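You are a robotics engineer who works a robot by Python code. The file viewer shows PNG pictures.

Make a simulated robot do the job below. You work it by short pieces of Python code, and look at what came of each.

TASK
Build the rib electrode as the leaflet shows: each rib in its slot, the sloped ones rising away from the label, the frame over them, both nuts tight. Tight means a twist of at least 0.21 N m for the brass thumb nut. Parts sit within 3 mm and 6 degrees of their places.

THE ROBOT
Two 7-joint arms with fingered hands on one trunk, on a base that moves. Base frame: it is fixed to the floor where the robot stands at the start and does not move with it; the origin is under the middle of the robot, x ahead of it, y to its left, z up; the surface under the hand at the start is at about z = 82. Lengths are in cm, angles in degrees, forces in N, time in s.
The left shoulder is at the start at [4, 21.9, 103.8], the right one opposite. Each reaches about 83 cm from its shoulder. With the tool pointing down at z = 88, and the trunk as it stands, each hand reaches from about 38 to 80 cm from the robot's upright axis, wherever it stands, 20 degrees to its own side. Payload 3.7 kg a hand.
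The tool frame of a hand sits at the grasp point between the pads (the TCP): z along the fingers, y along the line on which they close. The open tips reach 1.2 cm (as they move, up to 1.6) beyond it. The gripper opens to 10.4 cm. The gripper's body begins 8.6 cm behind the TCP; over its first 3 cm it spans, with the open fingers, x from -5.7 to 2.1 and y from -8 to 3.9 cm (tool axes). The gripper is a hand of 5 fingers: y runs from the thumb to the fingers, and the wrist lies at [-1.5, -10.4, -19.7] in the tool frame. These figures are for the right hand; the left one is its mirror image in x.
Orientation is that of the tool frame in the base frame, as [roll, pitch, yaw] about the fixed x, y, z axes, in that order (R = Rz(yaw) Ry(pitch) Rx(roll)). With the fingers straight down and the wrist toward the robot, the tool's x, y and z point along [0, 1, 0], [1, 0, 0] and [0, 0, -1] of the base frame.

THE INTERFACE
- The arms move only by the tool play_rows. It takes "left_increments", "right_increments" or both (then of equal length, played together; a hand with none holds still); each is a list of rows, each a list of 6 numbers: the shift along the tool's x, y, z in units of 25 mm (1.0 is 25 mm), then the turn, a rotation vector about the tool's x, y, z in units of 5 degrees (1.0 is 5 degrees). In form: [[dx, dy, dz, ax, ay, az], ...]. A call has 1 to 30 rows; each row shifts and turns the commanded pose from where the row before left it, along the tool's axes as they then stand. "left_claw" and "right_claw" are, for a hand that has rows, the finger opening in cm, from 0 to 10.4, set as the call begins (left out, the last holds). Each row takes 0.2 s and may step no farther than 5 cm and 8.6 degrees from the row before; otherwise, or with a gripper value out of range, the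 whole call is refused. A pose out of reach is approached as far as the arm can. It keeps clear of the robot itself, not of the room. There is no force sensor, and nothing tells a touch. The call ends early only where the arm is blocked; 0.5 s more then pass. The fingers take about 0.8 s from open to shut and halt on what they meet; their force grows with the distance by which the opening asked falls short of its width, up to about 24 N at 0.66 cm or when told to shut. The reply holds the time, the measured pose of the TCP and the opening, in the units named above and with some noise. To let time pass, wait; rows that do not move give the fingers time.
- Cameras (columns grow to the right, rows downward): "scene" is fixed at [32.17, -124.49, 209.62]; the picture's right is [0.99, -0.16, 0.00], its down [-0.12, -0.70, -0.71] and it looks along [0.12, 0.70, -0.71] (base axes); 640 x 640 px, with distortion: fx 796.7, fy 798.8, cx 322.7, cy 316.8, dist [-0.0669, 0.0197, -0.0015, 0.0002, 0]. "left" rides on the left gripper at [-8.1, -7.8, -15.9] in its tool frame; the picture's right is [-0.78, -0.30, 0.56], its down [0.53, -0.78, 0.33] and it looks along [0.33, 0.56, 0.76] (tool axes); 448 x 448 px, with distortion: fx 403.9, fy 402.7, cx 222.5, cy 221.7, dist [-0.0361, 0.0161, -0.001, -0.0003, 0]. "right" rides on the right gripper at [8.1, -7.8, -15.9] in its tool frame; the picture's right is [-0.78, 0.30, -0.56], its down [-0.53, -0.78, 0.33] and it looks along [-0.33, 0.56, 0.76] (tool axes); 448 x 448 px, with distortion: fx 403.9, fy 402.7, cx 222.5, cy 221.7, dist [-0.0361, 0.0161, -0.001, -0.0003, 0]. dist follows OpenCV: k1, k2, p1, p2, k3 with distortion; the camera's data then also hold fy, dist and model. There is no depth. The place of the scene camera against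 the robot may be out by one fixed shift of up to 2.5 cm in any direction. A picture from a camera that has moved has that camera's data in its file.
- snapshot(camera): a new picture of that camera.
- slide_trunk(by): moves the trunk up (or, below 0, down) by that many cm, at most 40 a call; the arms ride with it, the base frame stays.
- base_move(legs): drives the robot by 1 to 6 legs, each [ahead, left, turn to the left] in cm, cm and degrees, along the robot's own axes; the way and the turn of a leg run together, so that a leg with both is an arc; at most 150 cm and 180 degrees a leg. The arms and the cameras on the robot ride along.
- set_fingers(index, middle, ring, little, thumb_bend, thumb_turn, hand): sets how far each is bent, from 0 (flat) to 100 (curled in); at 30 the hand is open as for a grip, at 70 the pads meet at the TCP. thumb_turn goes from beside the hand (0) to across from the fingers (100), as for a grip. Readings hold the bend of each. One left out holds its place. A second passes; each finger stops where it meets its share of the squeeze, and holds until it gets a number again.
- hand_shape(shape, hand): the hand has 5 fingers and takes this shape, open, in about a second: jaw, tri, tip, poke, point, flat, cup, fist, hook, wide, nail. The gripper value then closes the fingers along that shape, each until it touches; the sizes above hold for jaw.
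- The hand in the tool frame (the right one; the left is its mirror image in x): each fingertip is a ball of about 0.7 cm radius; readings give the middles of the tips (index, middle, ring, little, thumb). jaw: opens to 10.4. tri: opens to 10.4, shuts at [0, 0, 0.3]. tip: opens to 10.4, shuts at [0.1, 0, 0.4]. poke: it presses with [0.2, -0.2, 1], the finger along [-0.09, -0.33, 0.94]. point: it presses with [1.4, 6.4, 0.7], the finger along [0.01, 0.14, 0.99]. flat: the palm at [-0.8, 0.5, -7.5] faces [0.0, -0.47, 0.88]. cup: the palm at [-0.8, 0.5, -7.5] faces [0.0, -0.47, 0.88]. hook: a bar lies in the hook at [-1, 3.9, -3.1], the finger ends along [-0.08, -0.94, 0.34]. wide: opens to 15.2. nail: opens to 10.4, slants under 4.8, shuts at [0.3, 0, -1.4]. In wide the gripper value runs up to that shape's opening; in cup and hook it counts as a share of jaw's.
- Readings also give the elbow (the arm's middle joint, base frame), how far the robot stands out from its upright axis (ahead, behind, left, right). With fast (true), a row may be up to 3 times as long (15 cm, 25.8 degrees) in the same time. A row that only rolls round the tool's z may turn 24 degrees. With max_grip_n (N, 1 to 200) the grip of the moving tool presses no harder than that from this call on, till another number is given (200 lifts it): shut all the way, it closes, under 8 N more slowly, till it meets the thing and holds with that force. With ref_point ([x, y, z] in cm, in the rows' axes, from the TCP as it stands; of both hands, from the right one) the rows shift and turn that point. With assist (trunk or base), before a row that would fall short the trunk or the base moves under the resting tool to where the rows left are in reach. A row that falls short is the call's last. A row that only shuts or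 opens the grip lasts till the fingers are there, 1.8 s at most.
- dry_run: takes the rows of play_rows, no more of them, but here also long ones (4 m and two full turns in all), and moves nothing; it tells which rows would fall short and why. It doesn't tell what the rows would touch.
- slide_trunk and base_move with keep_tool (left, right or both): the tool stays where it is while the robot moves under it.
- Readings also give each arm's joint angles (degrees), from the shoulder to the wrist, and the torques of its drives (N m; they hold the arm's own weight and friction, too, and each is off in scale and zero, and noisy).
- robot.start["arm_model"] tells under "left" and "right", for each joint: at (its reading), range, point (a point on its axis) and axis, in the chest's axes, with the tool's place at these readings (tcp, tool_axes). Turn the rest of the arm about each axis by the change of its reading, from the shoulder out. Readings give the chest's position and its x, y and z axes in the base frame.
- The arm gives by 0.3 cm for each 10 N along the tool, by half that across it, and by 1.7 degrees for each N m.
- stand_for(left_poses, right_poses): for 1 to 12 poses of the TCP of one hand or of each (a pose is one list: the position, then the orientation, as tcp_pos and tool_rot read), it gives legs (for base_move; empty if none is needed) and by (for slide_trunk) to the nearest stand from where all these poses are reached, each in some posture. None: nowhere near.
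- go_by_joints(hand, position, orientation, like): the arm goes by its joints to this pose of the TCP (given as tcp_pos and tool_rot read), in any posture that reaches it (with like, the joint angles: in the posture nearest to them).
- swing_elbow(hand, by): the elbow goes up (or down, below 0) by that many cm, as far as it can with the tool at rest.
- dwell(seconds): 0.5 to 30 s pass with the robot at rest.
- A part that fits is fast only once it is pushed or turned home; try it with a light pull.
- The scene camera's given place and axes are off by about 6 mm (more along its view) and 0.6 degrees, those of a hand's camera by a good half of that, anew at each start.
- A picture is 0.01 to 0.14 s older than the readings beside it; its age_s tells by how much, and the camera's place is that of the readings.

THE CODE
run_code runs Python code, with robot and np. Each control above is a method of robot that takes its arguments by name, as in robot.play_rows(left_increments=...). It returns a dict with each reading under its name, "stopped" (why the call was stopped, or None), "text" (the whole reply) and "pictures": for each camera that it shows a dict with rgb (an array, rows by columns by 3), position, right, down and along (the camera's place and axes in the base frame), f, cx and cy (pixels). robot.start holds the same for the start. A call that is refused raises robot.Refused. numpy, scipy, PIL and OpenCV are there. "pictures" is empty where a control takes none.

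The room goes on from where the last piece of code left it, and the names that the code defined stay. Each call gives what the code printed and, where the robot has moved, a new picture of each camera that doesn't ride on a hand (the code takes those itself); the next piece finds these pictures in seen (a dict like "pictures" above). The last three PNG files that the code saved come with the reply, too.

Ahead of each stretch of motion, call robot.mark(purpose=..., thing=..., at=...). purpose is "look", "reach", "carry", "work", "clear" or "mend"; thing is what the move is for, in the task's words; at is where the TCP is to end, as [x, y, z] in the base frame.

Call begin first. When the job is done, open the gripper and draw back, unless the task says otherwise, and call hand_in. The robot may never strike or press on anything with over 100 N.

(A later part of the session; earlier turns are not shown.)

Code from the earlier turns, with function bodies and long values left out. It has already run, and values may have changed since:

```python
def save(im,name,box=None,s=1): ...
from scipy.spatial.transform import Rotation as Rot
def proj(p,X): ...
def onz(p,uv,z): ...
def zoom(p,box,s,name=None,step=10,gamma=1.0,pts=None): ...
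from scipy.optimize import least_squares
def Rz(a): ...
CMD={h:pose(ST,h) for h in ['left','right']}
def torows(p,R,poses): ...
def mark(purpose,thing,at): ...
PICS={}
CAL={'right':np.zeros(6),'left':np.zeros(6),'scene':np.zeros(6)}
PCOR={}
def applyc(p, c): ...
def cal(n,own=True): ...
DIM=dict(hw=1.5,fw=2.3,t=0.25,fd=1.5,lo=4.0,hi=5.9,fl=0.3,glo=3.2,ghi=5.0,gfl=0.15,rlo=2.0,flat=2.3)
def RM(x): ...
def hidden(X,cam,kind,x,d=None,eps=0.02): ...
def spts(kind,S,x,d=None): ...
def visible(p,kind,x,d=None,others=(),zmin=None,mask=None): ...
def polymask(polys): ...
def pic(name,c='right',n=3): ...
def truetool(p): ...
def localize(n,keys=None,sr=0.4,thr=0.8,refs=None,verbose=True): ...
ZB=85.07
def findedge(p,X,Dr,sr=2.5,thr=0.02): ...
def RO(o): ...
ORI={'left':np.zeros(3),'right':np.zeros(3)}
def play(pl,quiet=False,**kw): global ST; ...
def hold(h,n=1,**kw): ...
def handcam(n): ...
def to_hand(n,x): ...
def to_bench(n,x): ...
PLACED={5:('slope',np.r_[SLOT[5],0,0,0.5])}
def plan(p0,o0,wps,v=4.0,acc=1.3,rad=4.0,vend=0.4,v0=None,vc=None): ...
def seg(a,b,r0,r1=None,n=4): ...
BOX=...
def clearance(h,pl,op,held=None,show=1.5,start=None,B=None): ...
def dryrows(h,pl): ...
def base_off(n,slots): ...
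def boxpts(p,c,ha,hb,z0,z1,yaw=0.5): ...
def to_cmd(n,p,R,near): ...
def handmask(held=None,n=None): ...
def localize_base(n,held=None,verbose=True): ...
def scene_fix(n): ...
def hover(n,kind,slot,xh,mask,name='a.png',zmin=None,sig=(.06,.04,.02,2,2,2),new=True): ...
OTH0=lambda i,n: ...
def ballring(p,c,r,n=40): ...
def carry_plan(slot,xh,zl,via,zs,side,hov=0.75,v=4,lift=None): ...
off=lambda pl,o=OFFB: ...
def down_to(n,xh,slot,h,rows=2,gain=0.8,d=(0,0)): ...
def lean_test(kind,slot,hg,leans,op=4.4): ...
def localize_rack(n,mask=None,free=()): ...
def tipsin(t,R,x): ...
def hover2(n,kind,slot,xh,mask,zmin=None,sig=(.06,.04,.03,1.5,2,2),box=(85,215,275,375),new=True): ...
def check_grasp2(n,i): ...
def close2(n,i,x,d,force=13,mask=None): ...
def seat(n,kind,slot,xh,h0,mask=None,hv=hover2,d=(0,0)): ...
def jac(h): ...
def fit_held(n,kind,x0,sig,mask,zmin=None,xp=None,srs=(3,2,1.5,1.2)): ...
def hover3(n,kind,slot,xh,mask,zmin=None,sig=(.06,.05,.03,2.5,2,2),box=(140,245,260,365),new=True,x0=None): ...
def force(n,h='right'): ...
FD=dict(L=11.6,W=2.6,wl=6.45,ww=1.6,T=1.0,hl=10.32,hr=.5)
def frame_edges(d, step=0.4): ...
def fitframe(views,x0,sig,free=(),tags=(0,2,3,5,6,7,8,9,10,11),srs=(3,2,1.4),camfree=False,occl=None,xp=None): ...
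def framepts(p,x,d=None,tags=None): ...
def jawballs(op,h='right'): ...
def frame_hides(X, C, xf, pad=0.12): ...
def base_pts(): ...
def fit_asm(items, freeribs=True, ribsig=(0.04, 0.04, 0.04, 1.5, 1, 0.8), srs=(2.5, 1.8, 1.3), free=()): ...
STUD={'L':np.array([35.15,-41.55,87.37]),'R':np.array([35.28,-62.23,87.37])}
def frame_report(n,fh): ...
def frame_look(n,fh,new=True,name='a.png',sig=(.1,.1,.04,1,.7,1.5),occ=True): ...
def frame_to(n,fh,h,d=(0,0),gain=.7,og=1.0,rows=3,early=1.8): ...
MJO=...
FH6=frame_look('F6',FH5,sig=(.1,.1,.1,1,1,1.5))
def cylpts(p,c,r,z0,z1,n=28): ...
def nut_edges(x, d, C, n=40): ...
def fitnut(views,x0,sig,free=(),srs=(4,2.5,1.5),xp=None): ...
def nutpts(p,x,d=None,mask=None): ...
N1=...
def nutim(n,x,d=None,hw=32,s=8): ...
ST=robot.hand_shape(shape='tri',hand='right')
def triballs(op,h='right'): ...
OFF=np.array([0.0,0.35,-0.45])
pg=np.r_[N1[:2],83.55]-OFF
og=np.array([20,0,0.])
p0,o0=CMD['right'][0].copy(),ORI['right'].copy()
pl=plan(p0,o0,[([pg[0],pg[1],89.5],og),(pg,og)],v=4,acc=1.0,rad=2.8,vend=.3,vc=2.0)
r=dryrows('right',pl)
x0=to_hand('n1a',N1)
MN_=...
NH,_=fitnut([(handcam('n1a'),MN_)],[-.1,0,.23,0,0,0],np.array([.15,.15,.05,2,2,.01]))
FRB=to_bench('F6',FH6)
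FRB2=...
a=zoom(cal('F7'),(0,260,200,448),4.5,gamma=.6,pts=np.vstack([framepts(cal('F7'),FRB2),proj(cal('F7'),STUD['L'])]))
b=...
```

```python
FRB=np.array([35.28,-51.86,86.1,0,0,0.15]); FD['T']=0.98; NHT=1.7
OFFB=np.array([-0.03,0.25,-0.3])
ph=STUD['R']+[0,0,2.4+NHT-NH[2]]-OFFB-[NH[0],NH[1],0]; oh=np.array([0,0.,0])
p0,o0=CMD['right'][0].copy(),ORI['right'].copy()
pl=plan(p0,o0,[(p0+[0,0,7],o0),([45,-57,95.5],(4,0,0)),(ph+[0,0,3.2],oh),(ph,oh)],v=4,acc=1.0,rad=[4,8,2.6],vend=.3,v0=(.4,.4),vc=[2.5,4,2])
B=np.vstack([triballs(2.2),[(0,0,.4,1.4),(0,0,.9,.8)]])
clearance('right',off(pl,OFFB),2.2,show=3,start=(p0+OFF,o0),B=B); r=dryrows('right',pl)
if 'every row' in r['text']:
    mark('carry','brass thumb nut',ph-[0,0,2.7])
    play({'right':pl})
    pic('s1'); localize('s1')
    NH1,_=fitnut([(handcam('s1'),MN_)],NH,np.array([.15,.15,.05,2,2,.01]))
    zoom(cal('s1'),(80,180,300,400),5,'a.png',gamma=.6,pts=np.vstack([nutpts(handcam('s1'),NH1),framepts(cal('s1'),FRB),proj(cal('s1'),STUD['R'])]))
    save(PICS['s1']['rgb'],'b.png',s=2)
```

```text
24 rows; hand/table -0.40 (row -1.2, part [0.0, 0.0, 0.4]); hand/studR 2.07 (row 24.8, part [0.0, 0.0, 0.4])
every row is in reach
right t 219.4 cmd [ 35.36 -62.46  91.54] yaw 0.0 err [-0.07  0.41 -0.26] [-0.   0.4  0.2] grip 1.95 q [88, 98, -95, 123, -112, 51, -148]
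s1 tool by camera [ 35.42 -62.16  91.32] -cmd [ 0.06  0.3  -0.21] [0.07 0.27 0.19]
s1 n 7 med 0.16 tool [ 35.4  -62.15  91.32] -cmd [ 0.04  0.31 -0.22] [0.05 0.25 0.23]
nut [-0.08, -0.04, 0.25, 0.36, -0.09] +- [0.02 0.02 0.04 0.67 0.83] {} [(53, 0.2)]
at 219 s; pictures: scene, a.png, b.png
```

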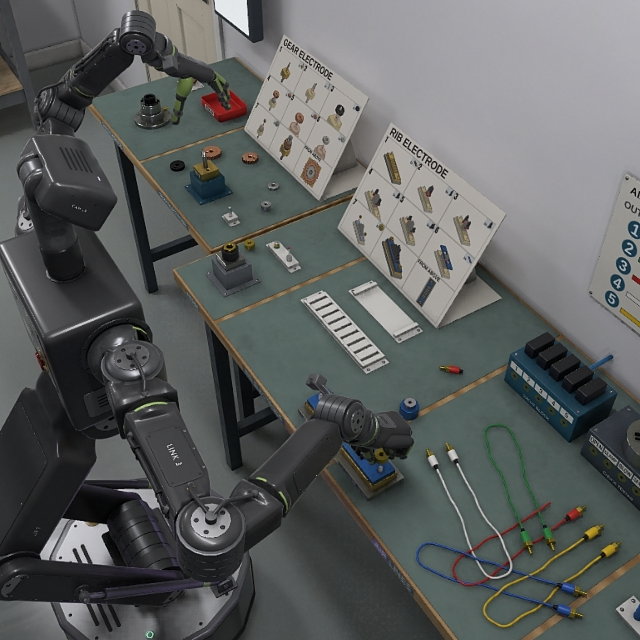

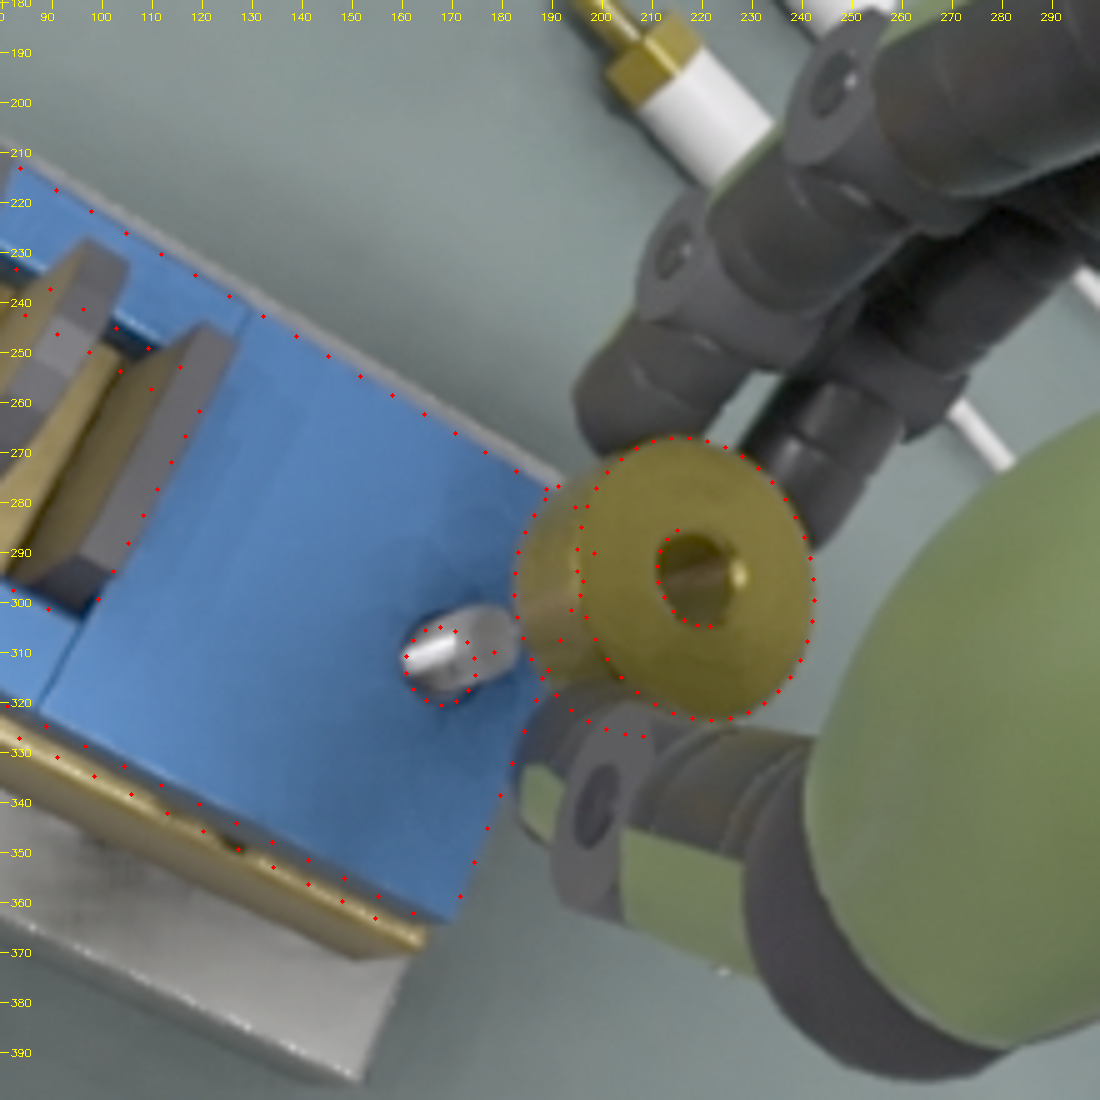

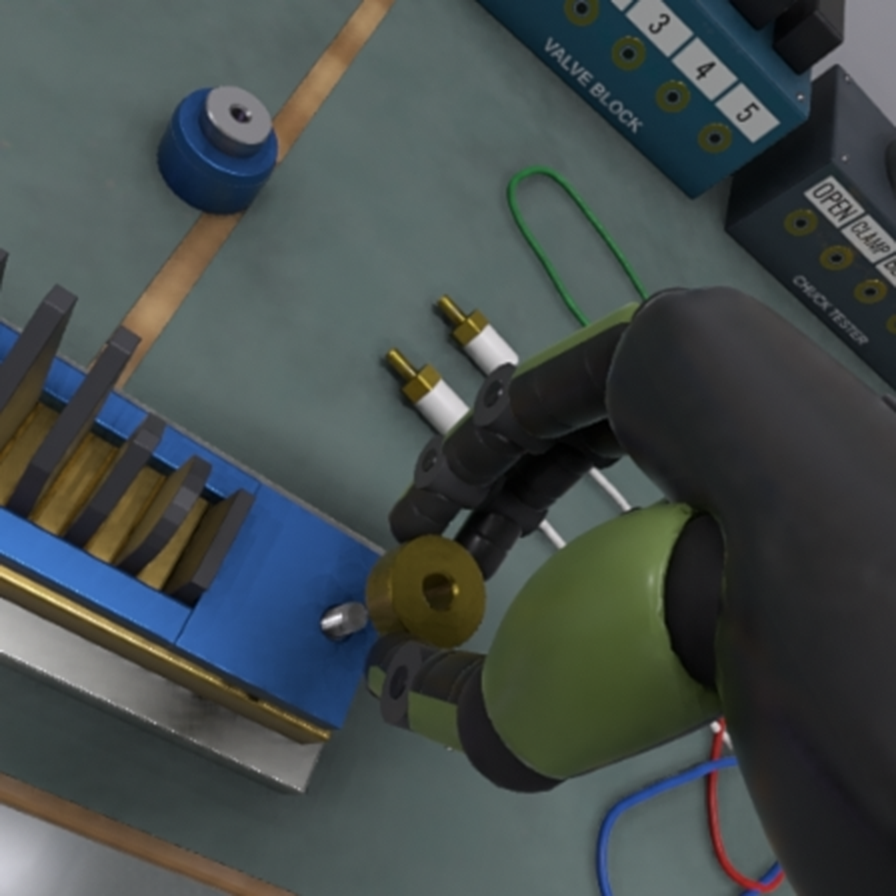

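```python
MT=polymask([[(448,185),(365,138),(320,142),(262,168),(232,190),(205,225),(190,258),(196,272),(178,292),(184,315),(178,340),(190,366),(228,382),(262,402),(292,398),(362,362),(372,380),(380,410),(392,448),(448,448)]])
def localize_top(n,mask=None,verbose=True,feat=True):
    mask=MT if mask is None else mask
    if feat: localize(n,verbose=False)
    c=PCOR.get(n,np.zeros(6)).copy(); c0=c.copy()
    X0,D0,Tg=frame_edges(FD); k=np.isin(Tg,(0,1,3,4,8,9)); X0=FRB[:3]+X0[k]@RM(FRB).T; D0=D0[k]@RM(FRB).T; Tg=Tg[k]; S0=sorted(PLACED)
    for sr in (2.6,1.5):
        PCOR[n]=c; p=cal(n); Cl=p['position']-FRB[:3]
        ok=~(((Tg==0)&(Cl[0]>2.6))|((Tg==1)&(Cl[0]<-2.6))|((Tg==8)&(Cl[1]>11.6))|((Tg==9)&(Cl[1]<-11.6))|((Tg==3)&(Cl[0]>-1.5))|((Tg==4)&(Cl[0]<1.5)))
        for kind,x in PLACED.values(): ok&=~hidden(X0,p['position'],kind,x,eps=-.15)
        X,Dr=[X0[ok]],[D0[ok]]
        for s in S0:
            kind,x=PLACED[s]; S=visible(p,kind,x,DIM,[PLACED[t] for t in S0 if t!=s],1.15,mask)
            if len(S): a,b,_=spts(kind,S,x,DIM); X.append(a); Dr.append(b)
        X,Dr=np.vstack(X),np.vstack(Dr); uv=proj(p,X); ui=np.clip(uv.round().astype(int),0,447); ok=(uv>3).all(1)&(uv<444).all(1)&~mask[ui[:,1],ui[:,0]]; X,Dr=X[ok],Dr[ok]
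        if len(X)<5: break
        e,nr,ok,w=findedge(p,X,Dr,sr); X,e,nr,w=X[ok],e[ok],nr[ok],w[ok]
        def res(c):
            q=((proj(applyc(PICS[n],CAL[PICS[n]['cam']]+c),X)-e)*nr).sum(1)/.5
            return np.r_[.5*w*np.sign(q)*np.sqrt(np.log1p(q*q)),(c-c0)/[.06,.06,.06,.06,.06,.06]]
        c=least_squares(res,c,max_nfev=15).x
    PCOR[n]=c; t,R=truetool(cal(n))
    if verbose: print(n,len(X),'tool',t.round(2),'-cmd',(t-PICS[n]['cmd'][0]).round(2),np.degrees(Rot.from_matrix(R@PICS[n]['cmd'][1].T).as_rotvec()).round(2))
    return t,R
localize_top('s1')
t=np.linspace(0,2*np.pi,24); ring=lambda c,r,z:np.c_[c[0]+r*np.cos(t),c[1]+r*np.sin(t),z+0*t]
p=cal('s1'); S=np.array([35.36,-62.18,87.33])
zoom(p,(152,290,194,328),24,'a.png',gamma=.7,step=5,pts=np.vstack([proj(p,ring(S,.29,87.33)),proj(p,ring(S,.4,86.1))]))
print(onz(p,np.array([178.,307]),87.33))
```

```text
s1 401 tool [ 35.34 -62.15  91.32] -cmd [-0.02  0.31 -0.22] [0.07 0.27 0.22]
[ 35.373737   -62.15581075  87.33      ]
at 219 s; pictures: a.png
```

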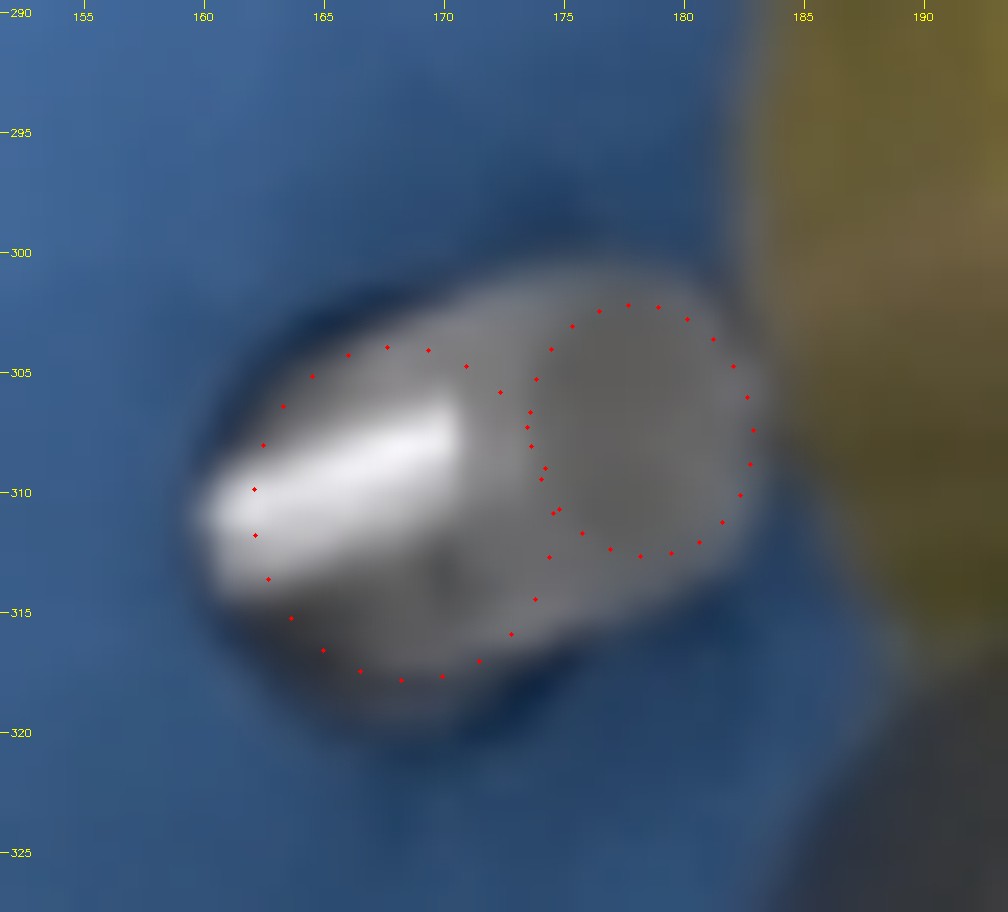

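```python
STUD['R']=np.array([35.35,-62.16,87.33])
def nut_report(n,nh,s):
    xb=to_bench(n,nh); R=RM(xb); b=xb[:3]+R@[0,0,-NHT]; ax=R[:,2]
    print(n,'nut bottom - stud top',(b-STUD[s]).round(2),'top z %.2f'%xb[2],'gap to frame %.2f'%(b[2]-FRB[2]),'tilt',np.degrees(ax[:2]).round(1)); return b-STUD[s]
def nut_look(n,nh,s,sig=(.1,.1,.05,1.5,1.5,.01),mask=None,name='a.png',new=True):
    mask=MN_ if mask is None else mask
    if new: pic(n)
    localize_top(n); x,_=fitnut([(handcam(n),mask)],nh,np.array(sig),srs=(3,2,1.4)); d=nut_report(n,x,s)
    if name: zoom(cal(n),(120,220,290,380),6,name,gamma=.6,pts=np.vstack([nutpts(handcam(n),x),framepts(cal(n),FRB,tags=(0,1,8,9)),proj(cal(n),STUD[s])]))
    return x,d
d=nut_report('s1',NH1,'R')
p0,o0=CMD['right'][0].copy(),ORI['right'].copy(); mv=np.r_[-.75*d[:2],.25-d[2]]
play({'right':[(p0+mv*[1,1,.3],o0),(p0+mv*[1,1,.75],o0),(p0+mv,o0)]})
NH2,d=nut_look('s2',NH1,'R')
```

```text
s1 nut bottom - stud top [-0.09 -0.02  2.55] top z 91.58 gap to frame 3.78 tilt [ 0.2 -0.4]
right t 220.6 cmd [ 35.43 -62.44  89.24] yaw 0.0 err [ 0.08  0.35 -0.12] [-0.3 -0.1  0.1] grip 1.95 q [85, 97, -97, 122, -117, 47, -145]
s2 tool by camera [ 35.5  -62.27  89.23] -cmd [ 0.07  0.17 -0.01] [-0.15 -0.12  0.26]
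s2 401 tool [ 35.5  -62.17  89.1 ] -cmd [ 0.07  0.27 -0.14] [-0.04 -0.04  0.28]
nut [-0.07, -0.04, 0.26, -0.19, 0.03] +- [0.02 0.02 0.04 0.75 0.87] {} [(53, 0.24)]
s2 nut bottom - stud top [ 0.08 -0.06  0.33] top z 89.36 gap to frame 1.56 tilt [-0.   0.2]
at 221 s; pictures: scene, a.png
```

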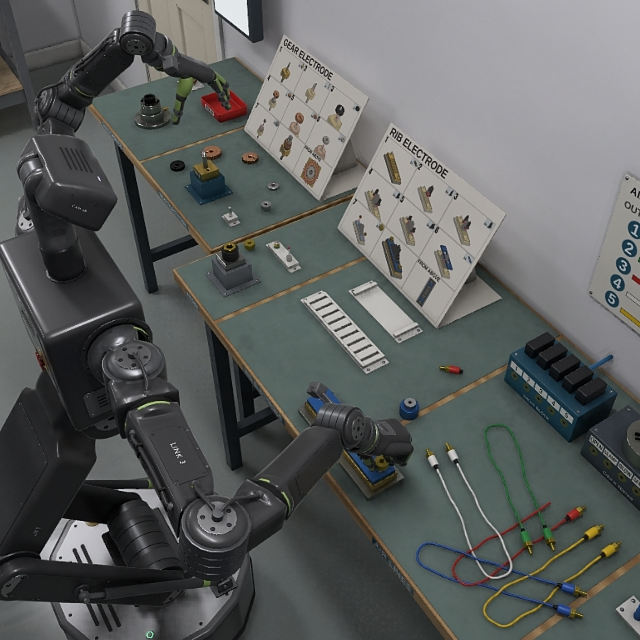

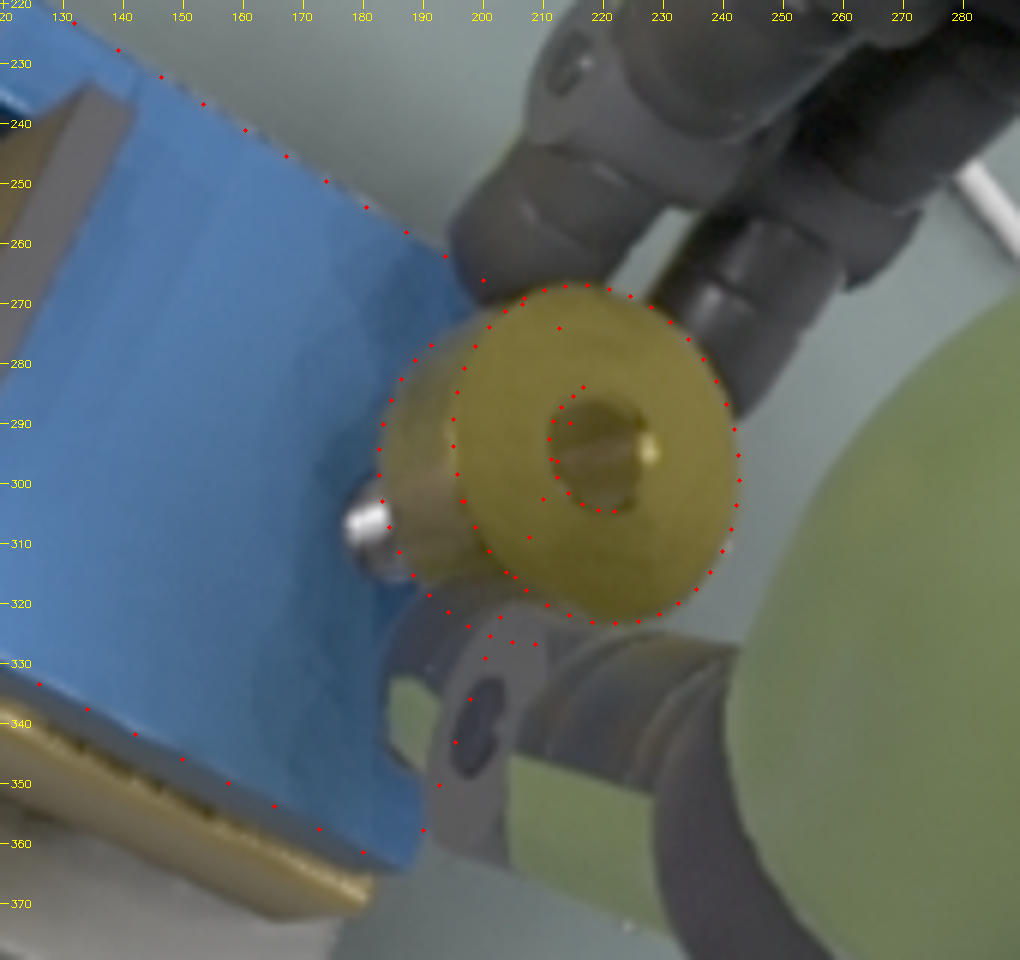

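```python
p0,o0=CMD['right'][0].copy(),ORI['right'].copy(); mv=np.r_[-.5*d[:2],-0.42-d[2]]
play({'right':[(p0+mv*[1,1,.35],o0),(p0+mv*[1,1,.7],o0),(p0+mv,o0)]})
NH3,d=nut_look('s3',NH2,'R',sig=(.1,.1,.1,2,2,.01)); force('s2'); print(ST['right_fingertips'])
```

```text
right t 221.5 cmd [ 35.39 -62.41  88.49] yaw 0.0 err [-0.04  0.37 -0.19] [-0.2 -0.   0.1] grip 1.95 q [84, 97, -98, 122, -118, 46, -144]
s3 tool by camera [ 35.34 -62.11  88.22] -cmd [-0.05  0.3  -0.27] [-0.2   0.13  0.25]
s3 417 tool [ 35.42 -62.11  88.25] -cmd [ 0.02  0.3  -0.24] [-0.17  0.08  0.23]
nut [-0.06, -0.01, 0.28, 0.26, -0.96] +- [0.03 0.02 0.05 0.81 1.04] {} [(56, 0.21)]
s3 nut bottom - stud top [ 0.03  0.04 -0.5 ] top z 88.53 gap to frame 0.73 tilt [-0.9 -0.1]
force on tool [ 2.3  0.3 -0.8]
[[0.83, 1.6, 0.45], [-0.9, 1.66, 0.38], [-2.52, -0.45, -6.44], [-3.67, -0.66, -7.02], [0.0, -1.9, 0.26]]
at 222 s; pictures: scene, a.png
```

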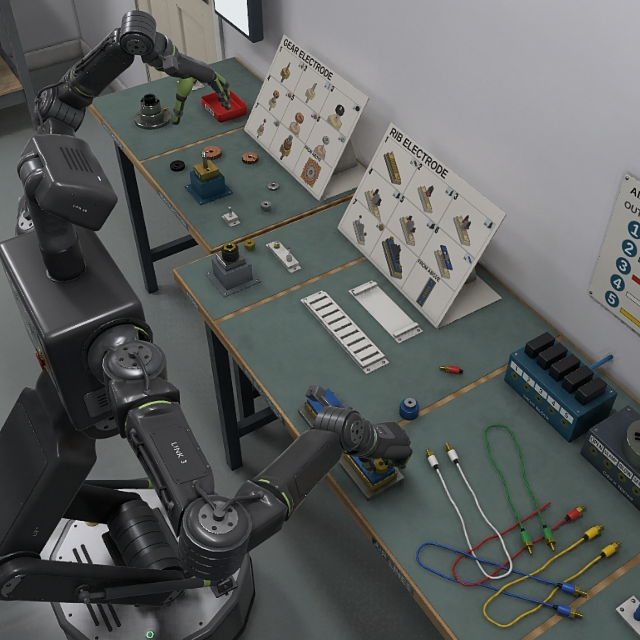

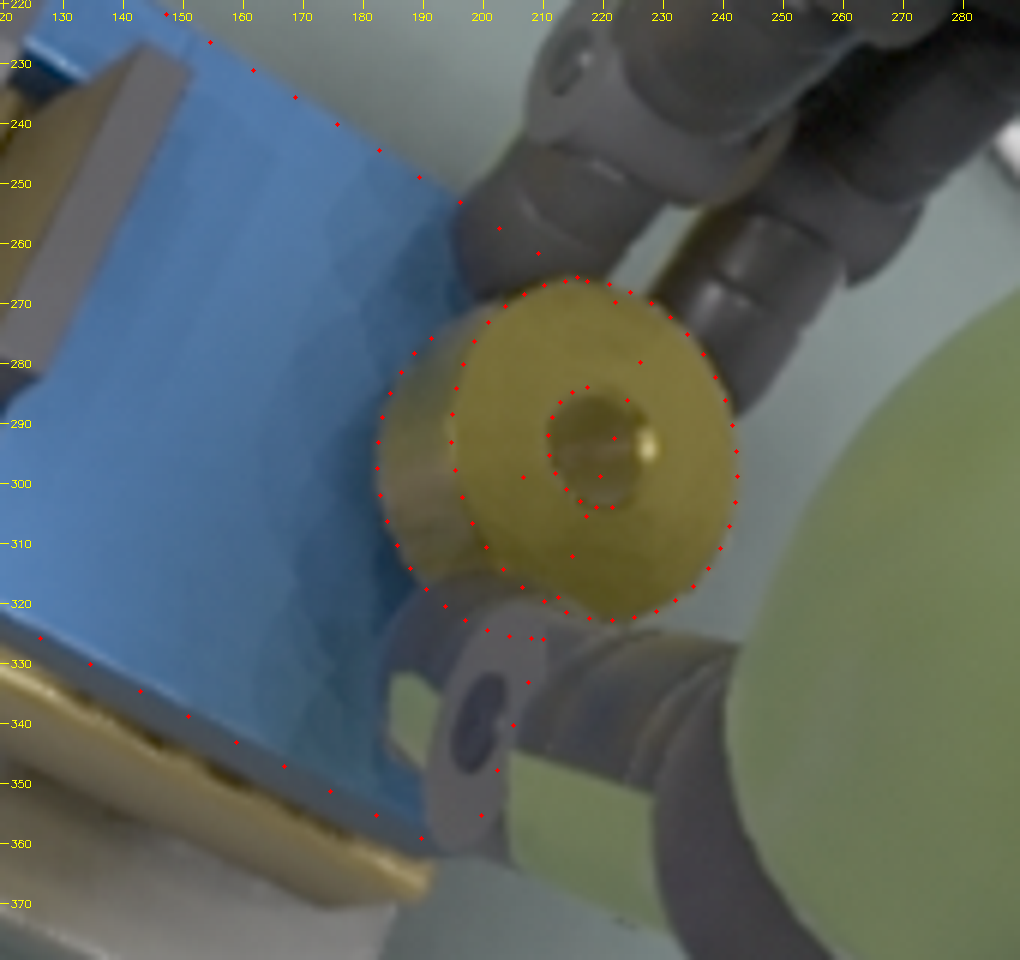

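```python
p0,o0=CMD['right'][0].copy(),ORI['right'].copy()
play({'right':[(p0+[0,0,-.2],o0),(p0+[0,0,-.38],o0)]})
NH4,d=nut_look('s4',NH3,'R',sig=(.1,.1,.1,2,2,.01)); force('s2'); print(ST['right_fingertips'])
s=pic('S14','scene',4); zoom(s,(350,430,410,490),14,'b.png',gamma=.7);
```

```text
right t 222.1 cmd [ 35.39 -62.41  88.11] yaw 0.0 err [-0.03  0.34  0.12] [-0.2 -0.5  0.3] grip 1.98 q [84, 97, -98, 122, -119, 45, -144]
s4 tool by camera [ 35.55 -62.05  88.2 ] -cmd [0.15 0.37 0.08] [-0.23 -0.32  0.23]
s4 416 tool [ 35.42 -62.11  88.18] -cmd [0.02 0.3  0.06] [-0.24 -0.3   0.18]
nut [-0.07, -0.01, 0.34, 0.18, -1.31] +- [0.03 0.02 0.05 0.82 1.07] {} [(52, 0.19)]
s4 nut bottom - stud top [ 0.05  0.04 -0.52] top z 88.51 gap to frame 0.71 tilt [-1.6  0.1]
force on tool [-1.3  0.2  7.9]
[[0.89, 1.57, 0.38], [-0.9, 1.66, 0.38], [-2.52, -0.45, -6.44], [-3.67, -0.66, -7.02], [0.0, -1.9, 0.26]]
at 222 s; pictures: scene, a.png, b.png
```

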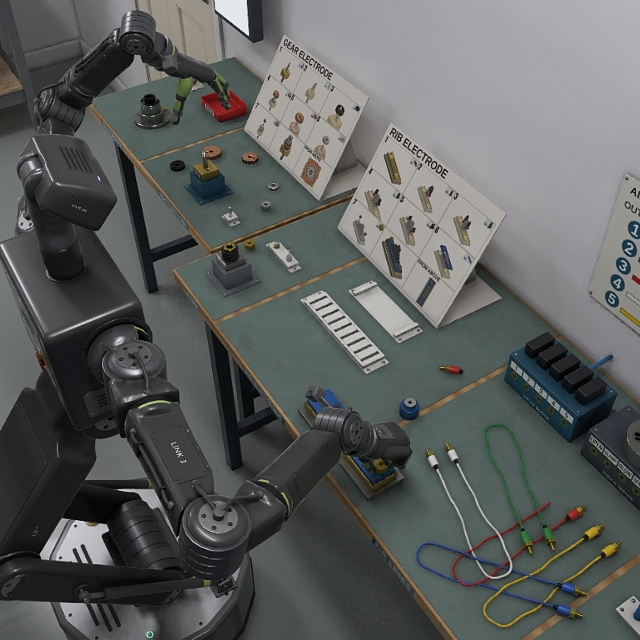

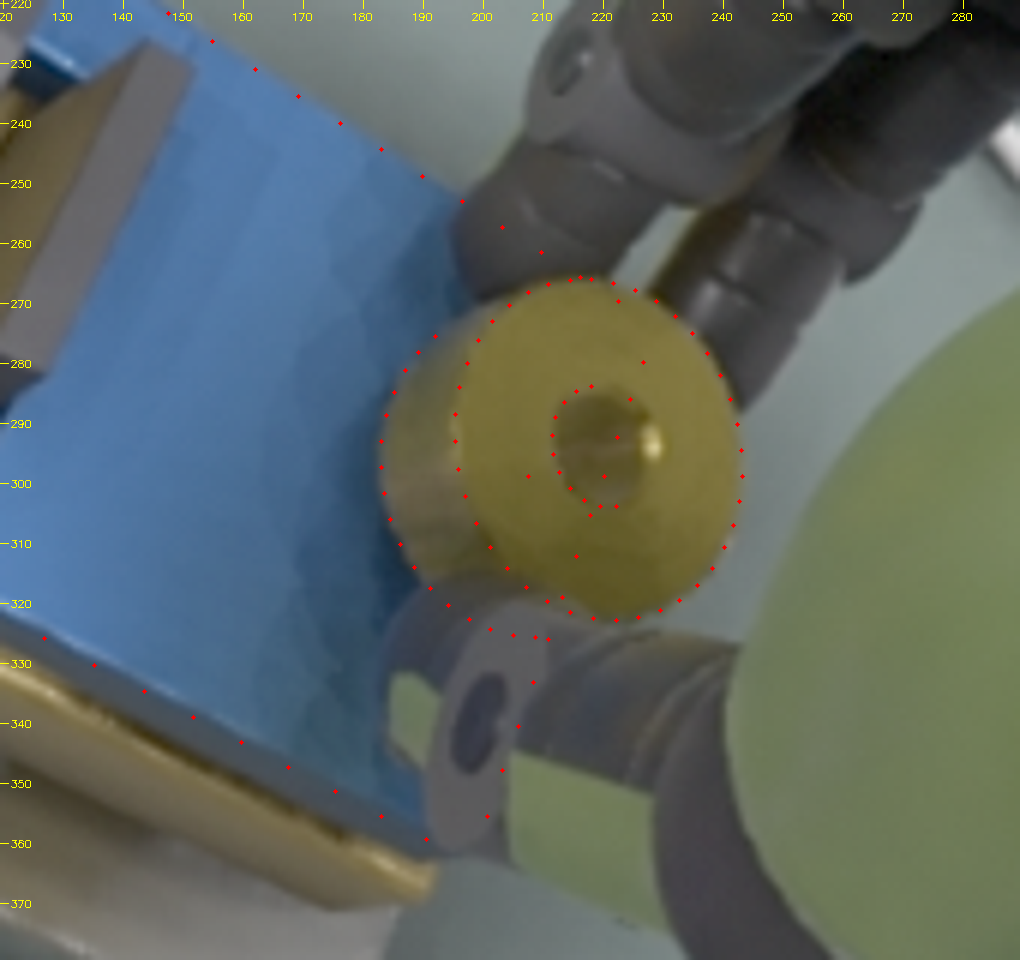

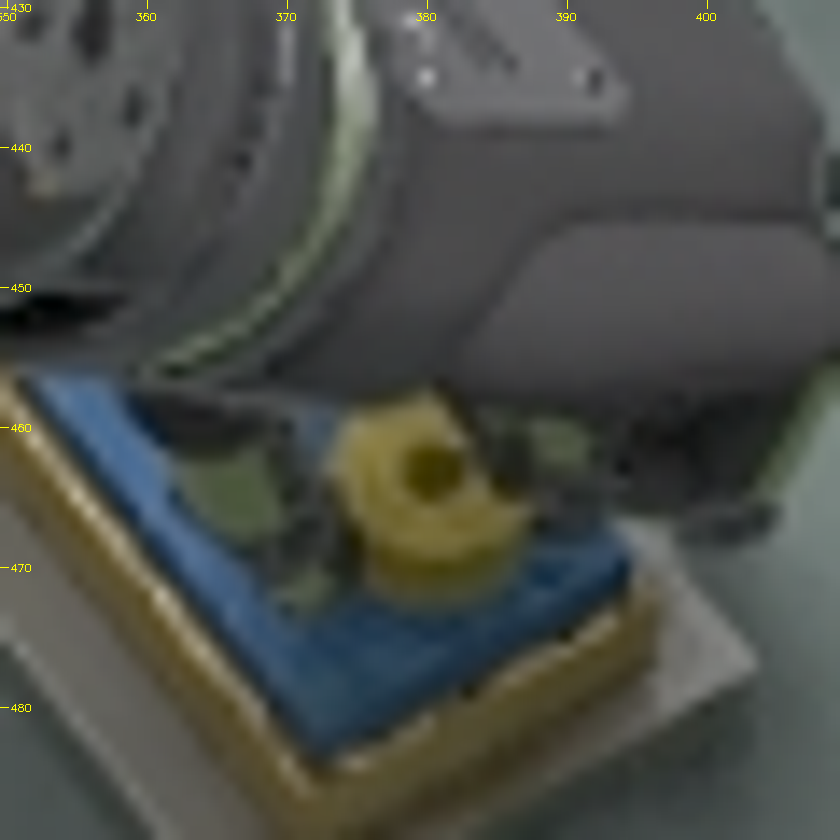

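```python
NC=np.array([-.07,-.01,0.])      # nut's axis in the hand
def turn_rows(y1,step=8.5,dz=0.,dxy=(0,0),ease=True):
    p0,o0=CMD['right'][0].copy(),ORI['right'].copy(); y0=o0[0]; ax=p0+Rz(y0)@NC; D=y1-y0
    n=int(np.ceil(abs(D)/step+(1 if ease else 0))); w=np.ones(n)
    if ease and n>2: w[0]=w[-1]=.5
    s=np.cumsum(w)/w.sum()
    return [(ax+np.r_[dxy,dz]*t-Rz(y0+D*t)@NC,np.array([y0+D*t,o0[1],o0[2]])) for t in s]
pl=turn_rows(-120,dz=0.03)
clearance('right',[(p+OFFB+[0,0,-.6],o) for p,o in turn_rows(-330,15)],3.8,show=1.5,B=triballs(3.8))
mark('work','brass thumb nut',pl[-1][0])
play({'right':pl})
NH5,d=nut_look('s5',NH4,'R',sig=(.1,.1,.1,2,2,.01)); print(ST['right_joint torques'],ST['right_fingertips'])
save(PICS['s5']['rgb'],'b.png',s=2)
```

```text
23 rows; hand/brass 1.04 (row 1.8, part [-0.8, 2.6, 0.4]); hand/studR 1.38 (row 15.8, part [0.0, -2.6, 0.3]); hand/clamp 0.11 (row 3.3, part [0.8, 2.6, 0.4]); hand/slot7 1.29 (row 15.1, part [-4.0, 3.2, -4.0]); hand/slot8 0.91 (row 19.4, part [0.8, 3.7, -2.1]); hand/slot9 0.07 (row 19.4, part [0.8, 3.2, -0.7])
right t 226.3 cmd [ 35.3  -62.49  88.14] yaw -120.0 err [0.03 0.32 0.02] [-0.3 -0.2 -0.2] grip 2.09 q [90, 63, -103, 104, -105, 112, -20]
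s5 tool by camera [ 35.42 -62.14  88.05] -cmd [ 0.13  0.35 -0.09] [-0.28 -0.18 -0.06]
s5 105 tool [ 35.35 -62.23  88.03] -cmd [ 0.05  0.26 -0.11] [-0.3  -0.17 -0.05]
nut [-0.08, 0.04, 0.4, 1.15, -0.15] +- [0.03 0.03 0.05 0.59 0.87] {} [(53, 0.22)]
s5 nut bottom - stud top [ 0.1  -0.06 -0.6 ] top z 88.43 gap to frame 0.63 tilt [-1.1  1. ]
[9.93, -1.67, 4.93, 0.61, 0.51, 0.38, -0.04] [[0.89, 1.57, 0.38], [-0.84, 1.53, 0.4], [-2.52, -0.45, -6.44], [-3.67, -0.66, -7.02], [0.17, -1.94, 0.18]]
at 226 s; pictures: scene, a.png, b.png
```

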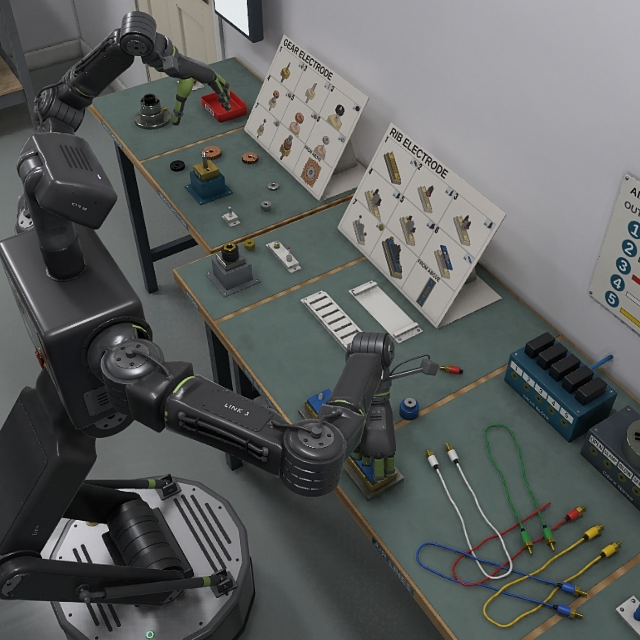

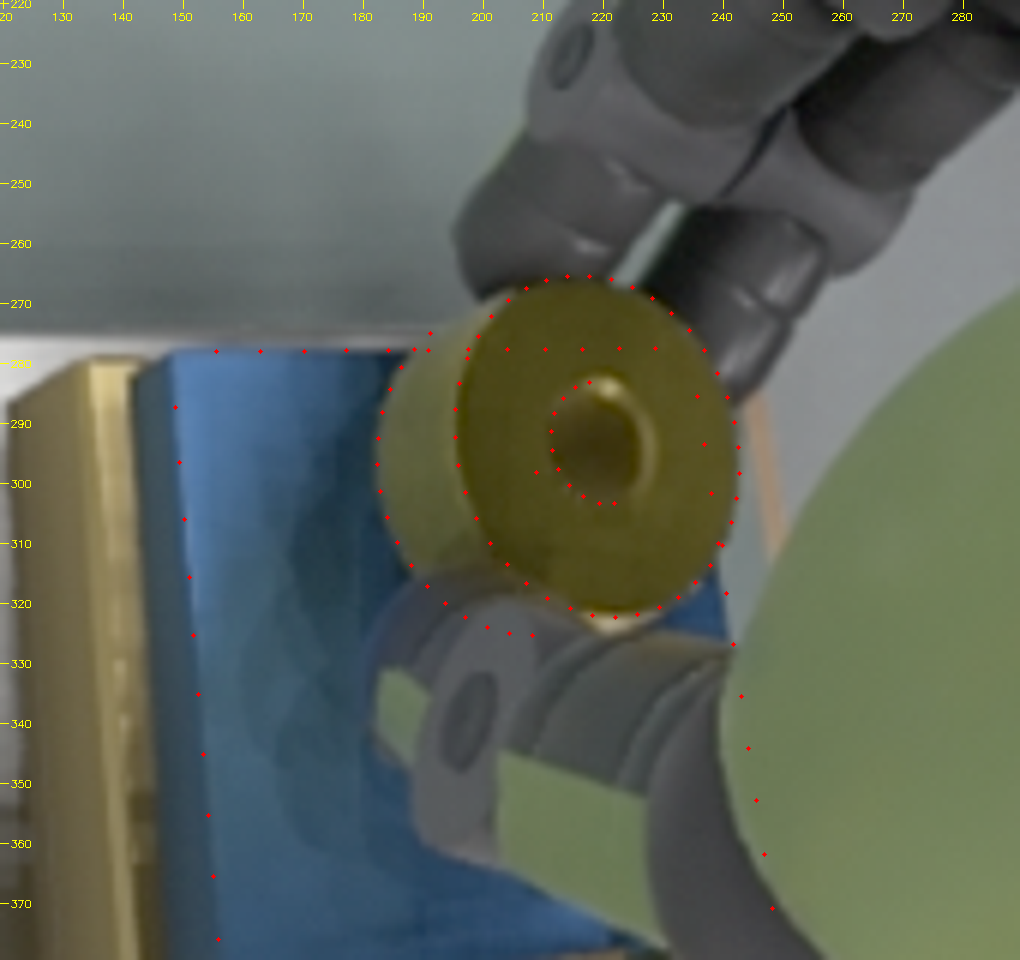

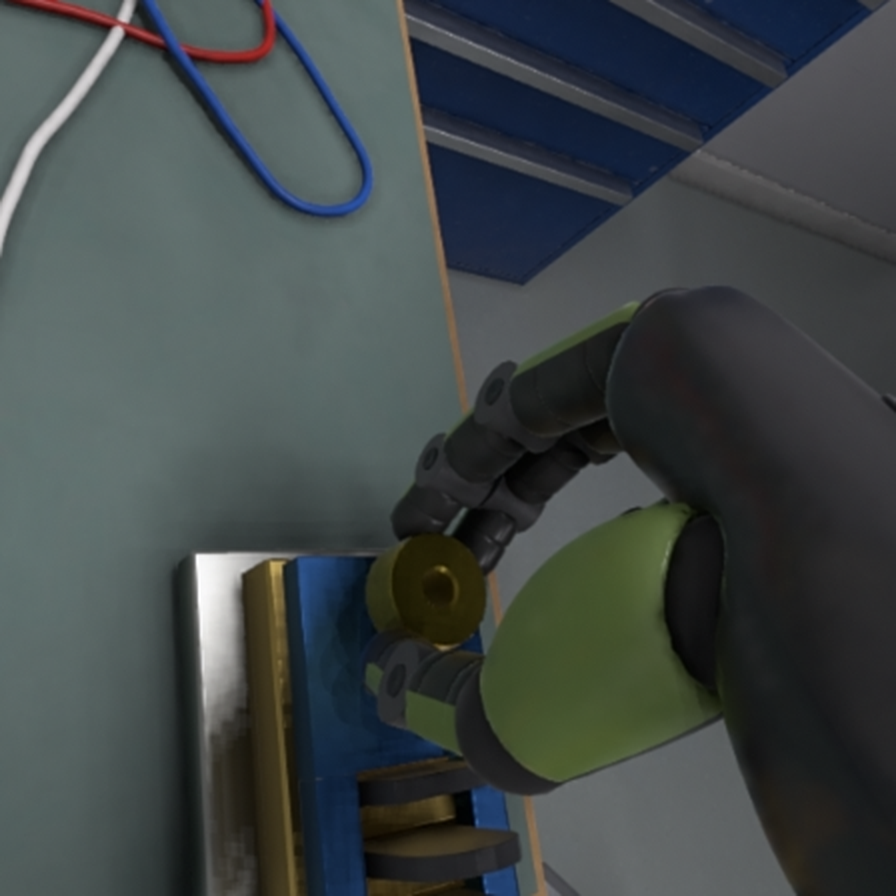

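```python
pl=turn_rows(-300,step=11,dz=-0.08)
r=robot.dry_run(right_increments=torows(*CMD['right'],[(p,RO(o)) for p,o in pl])); print(r['text'].split('\n')[0])
if 'every row' in r['text']:
    play({'right':pl},fast=True)
    NH6,d=nut_look('s6',NH5,'R',sig=(.1,.1,.1,2,2,.01)); print(ST['right_joint torques'],ST['right_fingertips'])
    save(PICS['s6']['rgb'],'b.png',s=2)
```

```text
every row is in reach
right t 230.3 cmd [ 35.35 -62.36  88.06] yaw -300.0 err [-0.02  0.49  0.01] [-0.   0.  -0.2] grip 2.09 q [95, 89, -108, 97, -58, 57, 115]
s6 tool by camera [ 35.37 -62.18  88.1 ] -cmd [0.02 0.17 0.04] [-0.03  0.08 -0.06]
s6 590 tool [ 35.31 -62.08  88.02] -cmd [-0.04  0.28 -0.04] [ 0.05  0.19 -0.09]
nut [-0.13, -0.08, 0.4, 0.53, -0.92] +- [0.03 0.03 0.05 0.72 0.86] {} [(51, 0.23)]
s6 nut bottom - stud top [-0.04 -0.04 -0.61] top z 88.42 gap to frame 0.62 tilt [ 0.2 -1.1]
[7.12, -1.18, 6.42, 0.99, 0.74, -0.08, 0.0] [[0.79, 1.52, 0.28], [-0.84, 1.53, 0.4], [-2.52, -0.45, -6.44], [-3.67, -0.66, -7.02], [0.05, -1.96, 0.14]]
at 230 s; pictures: scene, a.png, b.png
```

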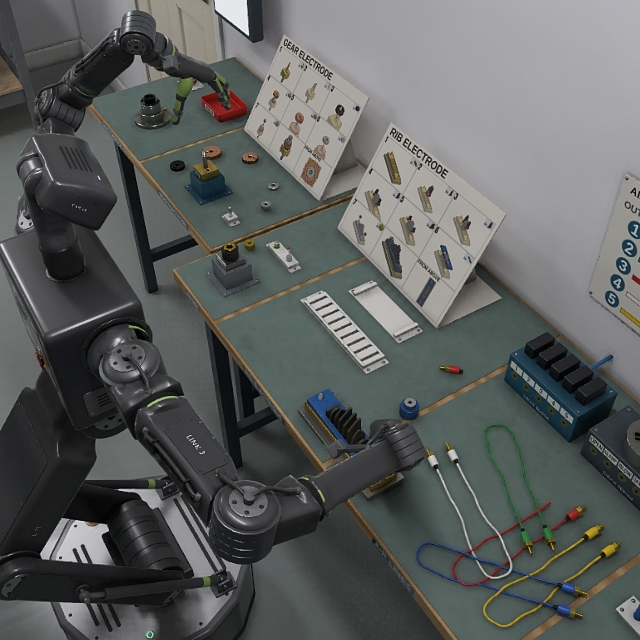

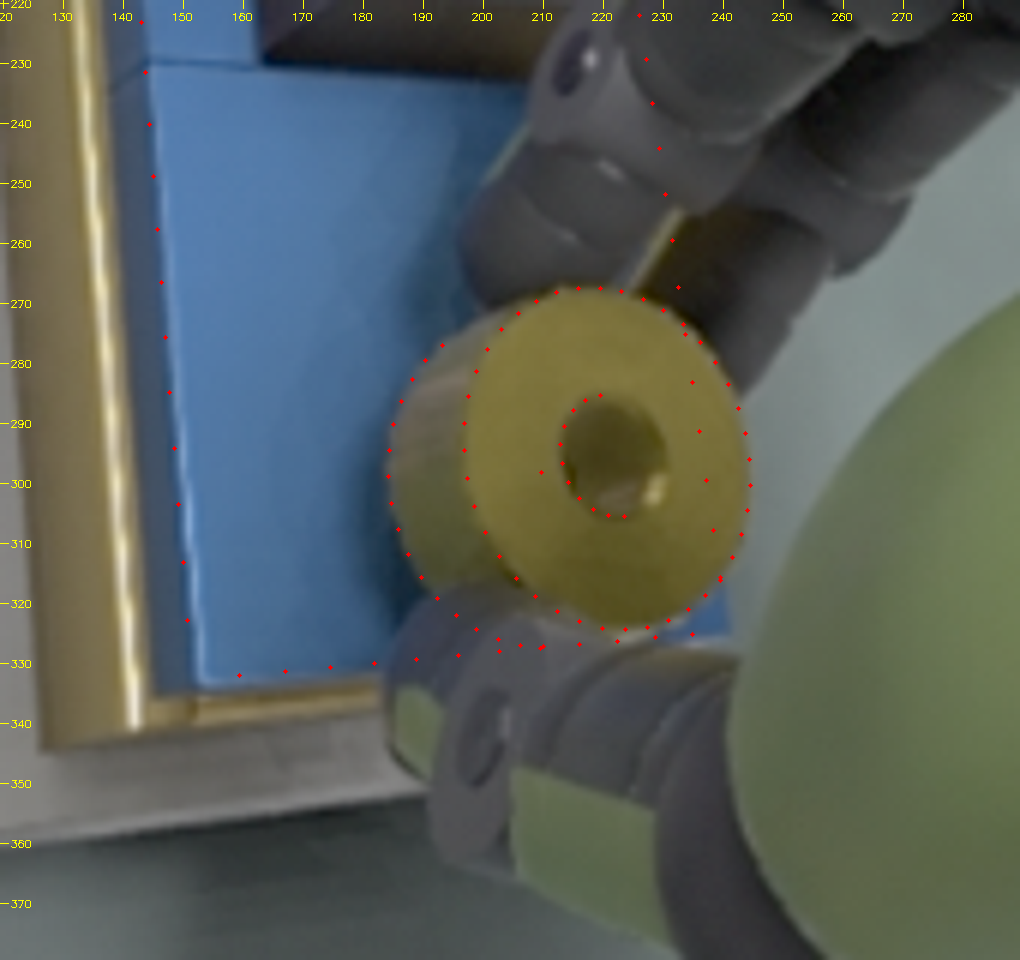

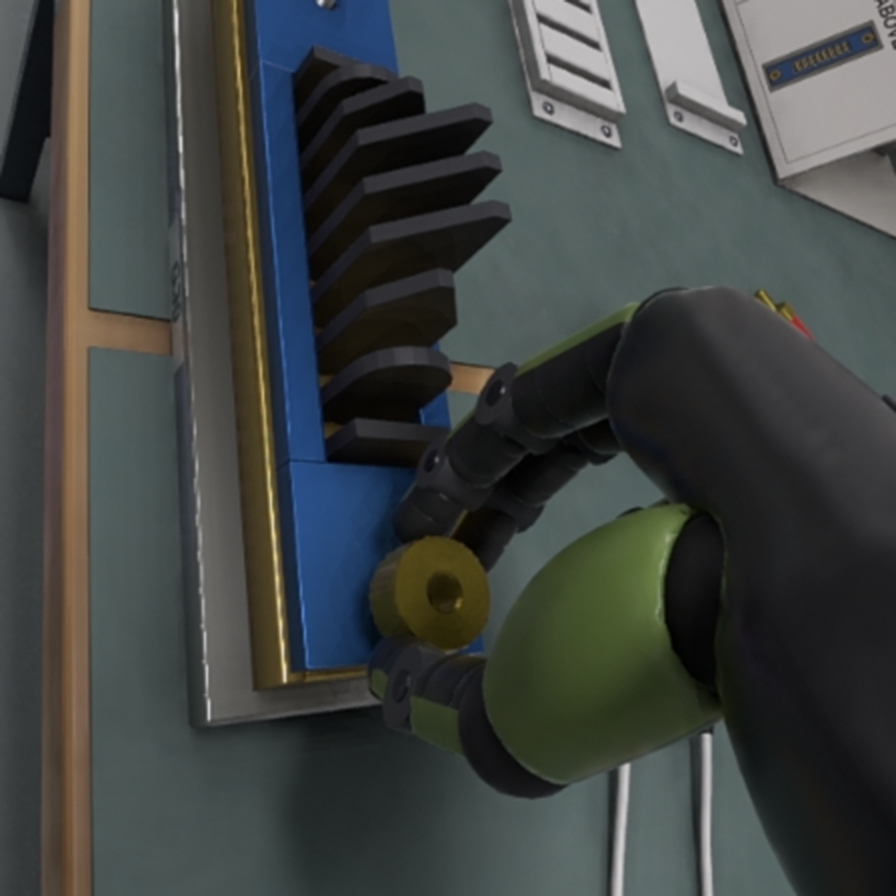

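```python
NC=np.array([-.09,-.02,0.])
def stroke(y1,step,dz=0.,dxy=(0,0),**kw):
    pl=[(CMD['right'][0].copy(),ORI['right'].copy())]+turn_rows(y1,step,dz,dxy); t0=ST['time']
    play({'right':pl},fast=True,quiet=True,**kw); print('yaw',y1,len(pl),'rows %.1f s'%(ST['time']-t0),'grip',ST['right_grip_width'],'q',np.round(ST['right_joint angles']).astype(int).tolist())
stroke(0,20,dz=0.27,right_claw=3.6)
NH7,d=nut_look('s7',[-.09,0,.25,0,0,0],'R',sig=(.15,.15,.15,1,1,.01),mask=polymask([[(170,345),(180,325),(200,322),(240,335),(245,300),(290,262),(448,262),(448,448),(180,448)]])); print(ST['right_fingertips'])
```

```text
yaw 0 17 rows 5.3 s grip 3.8 q [106, 98, -118, 122, -119, 48, -146]
s7 tool by camera [ 35.36 -62.21  88.26] -cmd [-0.05  0.22 -0.08] [-0.29  0.03 -0.13]
s7 411 tool [ 35.33 -62.18  88.26] -cmd [-0.08  0.24 -0.08] [-0.28  0.02 -0.12]
nut [-0.02, 0.08, 0.2, 0.37, -0.26] +- [0.02 0.03 0.05 0.64 0.69] {} [(62, 0.22)]
s7 nut bottom - stud top [-0.02  0.06 -0.57] top z 88.46 gap to frame 0.66 tilt [-0.3 -0.1]
[[0.91, 2.46, 0.46], [-0.97, 2.51, 0.43], [-2.5, -0.74, -5.59], [-3.55, -0.78, -6.19], [0.04, -2.61, 0.29]]
at 236 s; pictures: scene, a.png
```

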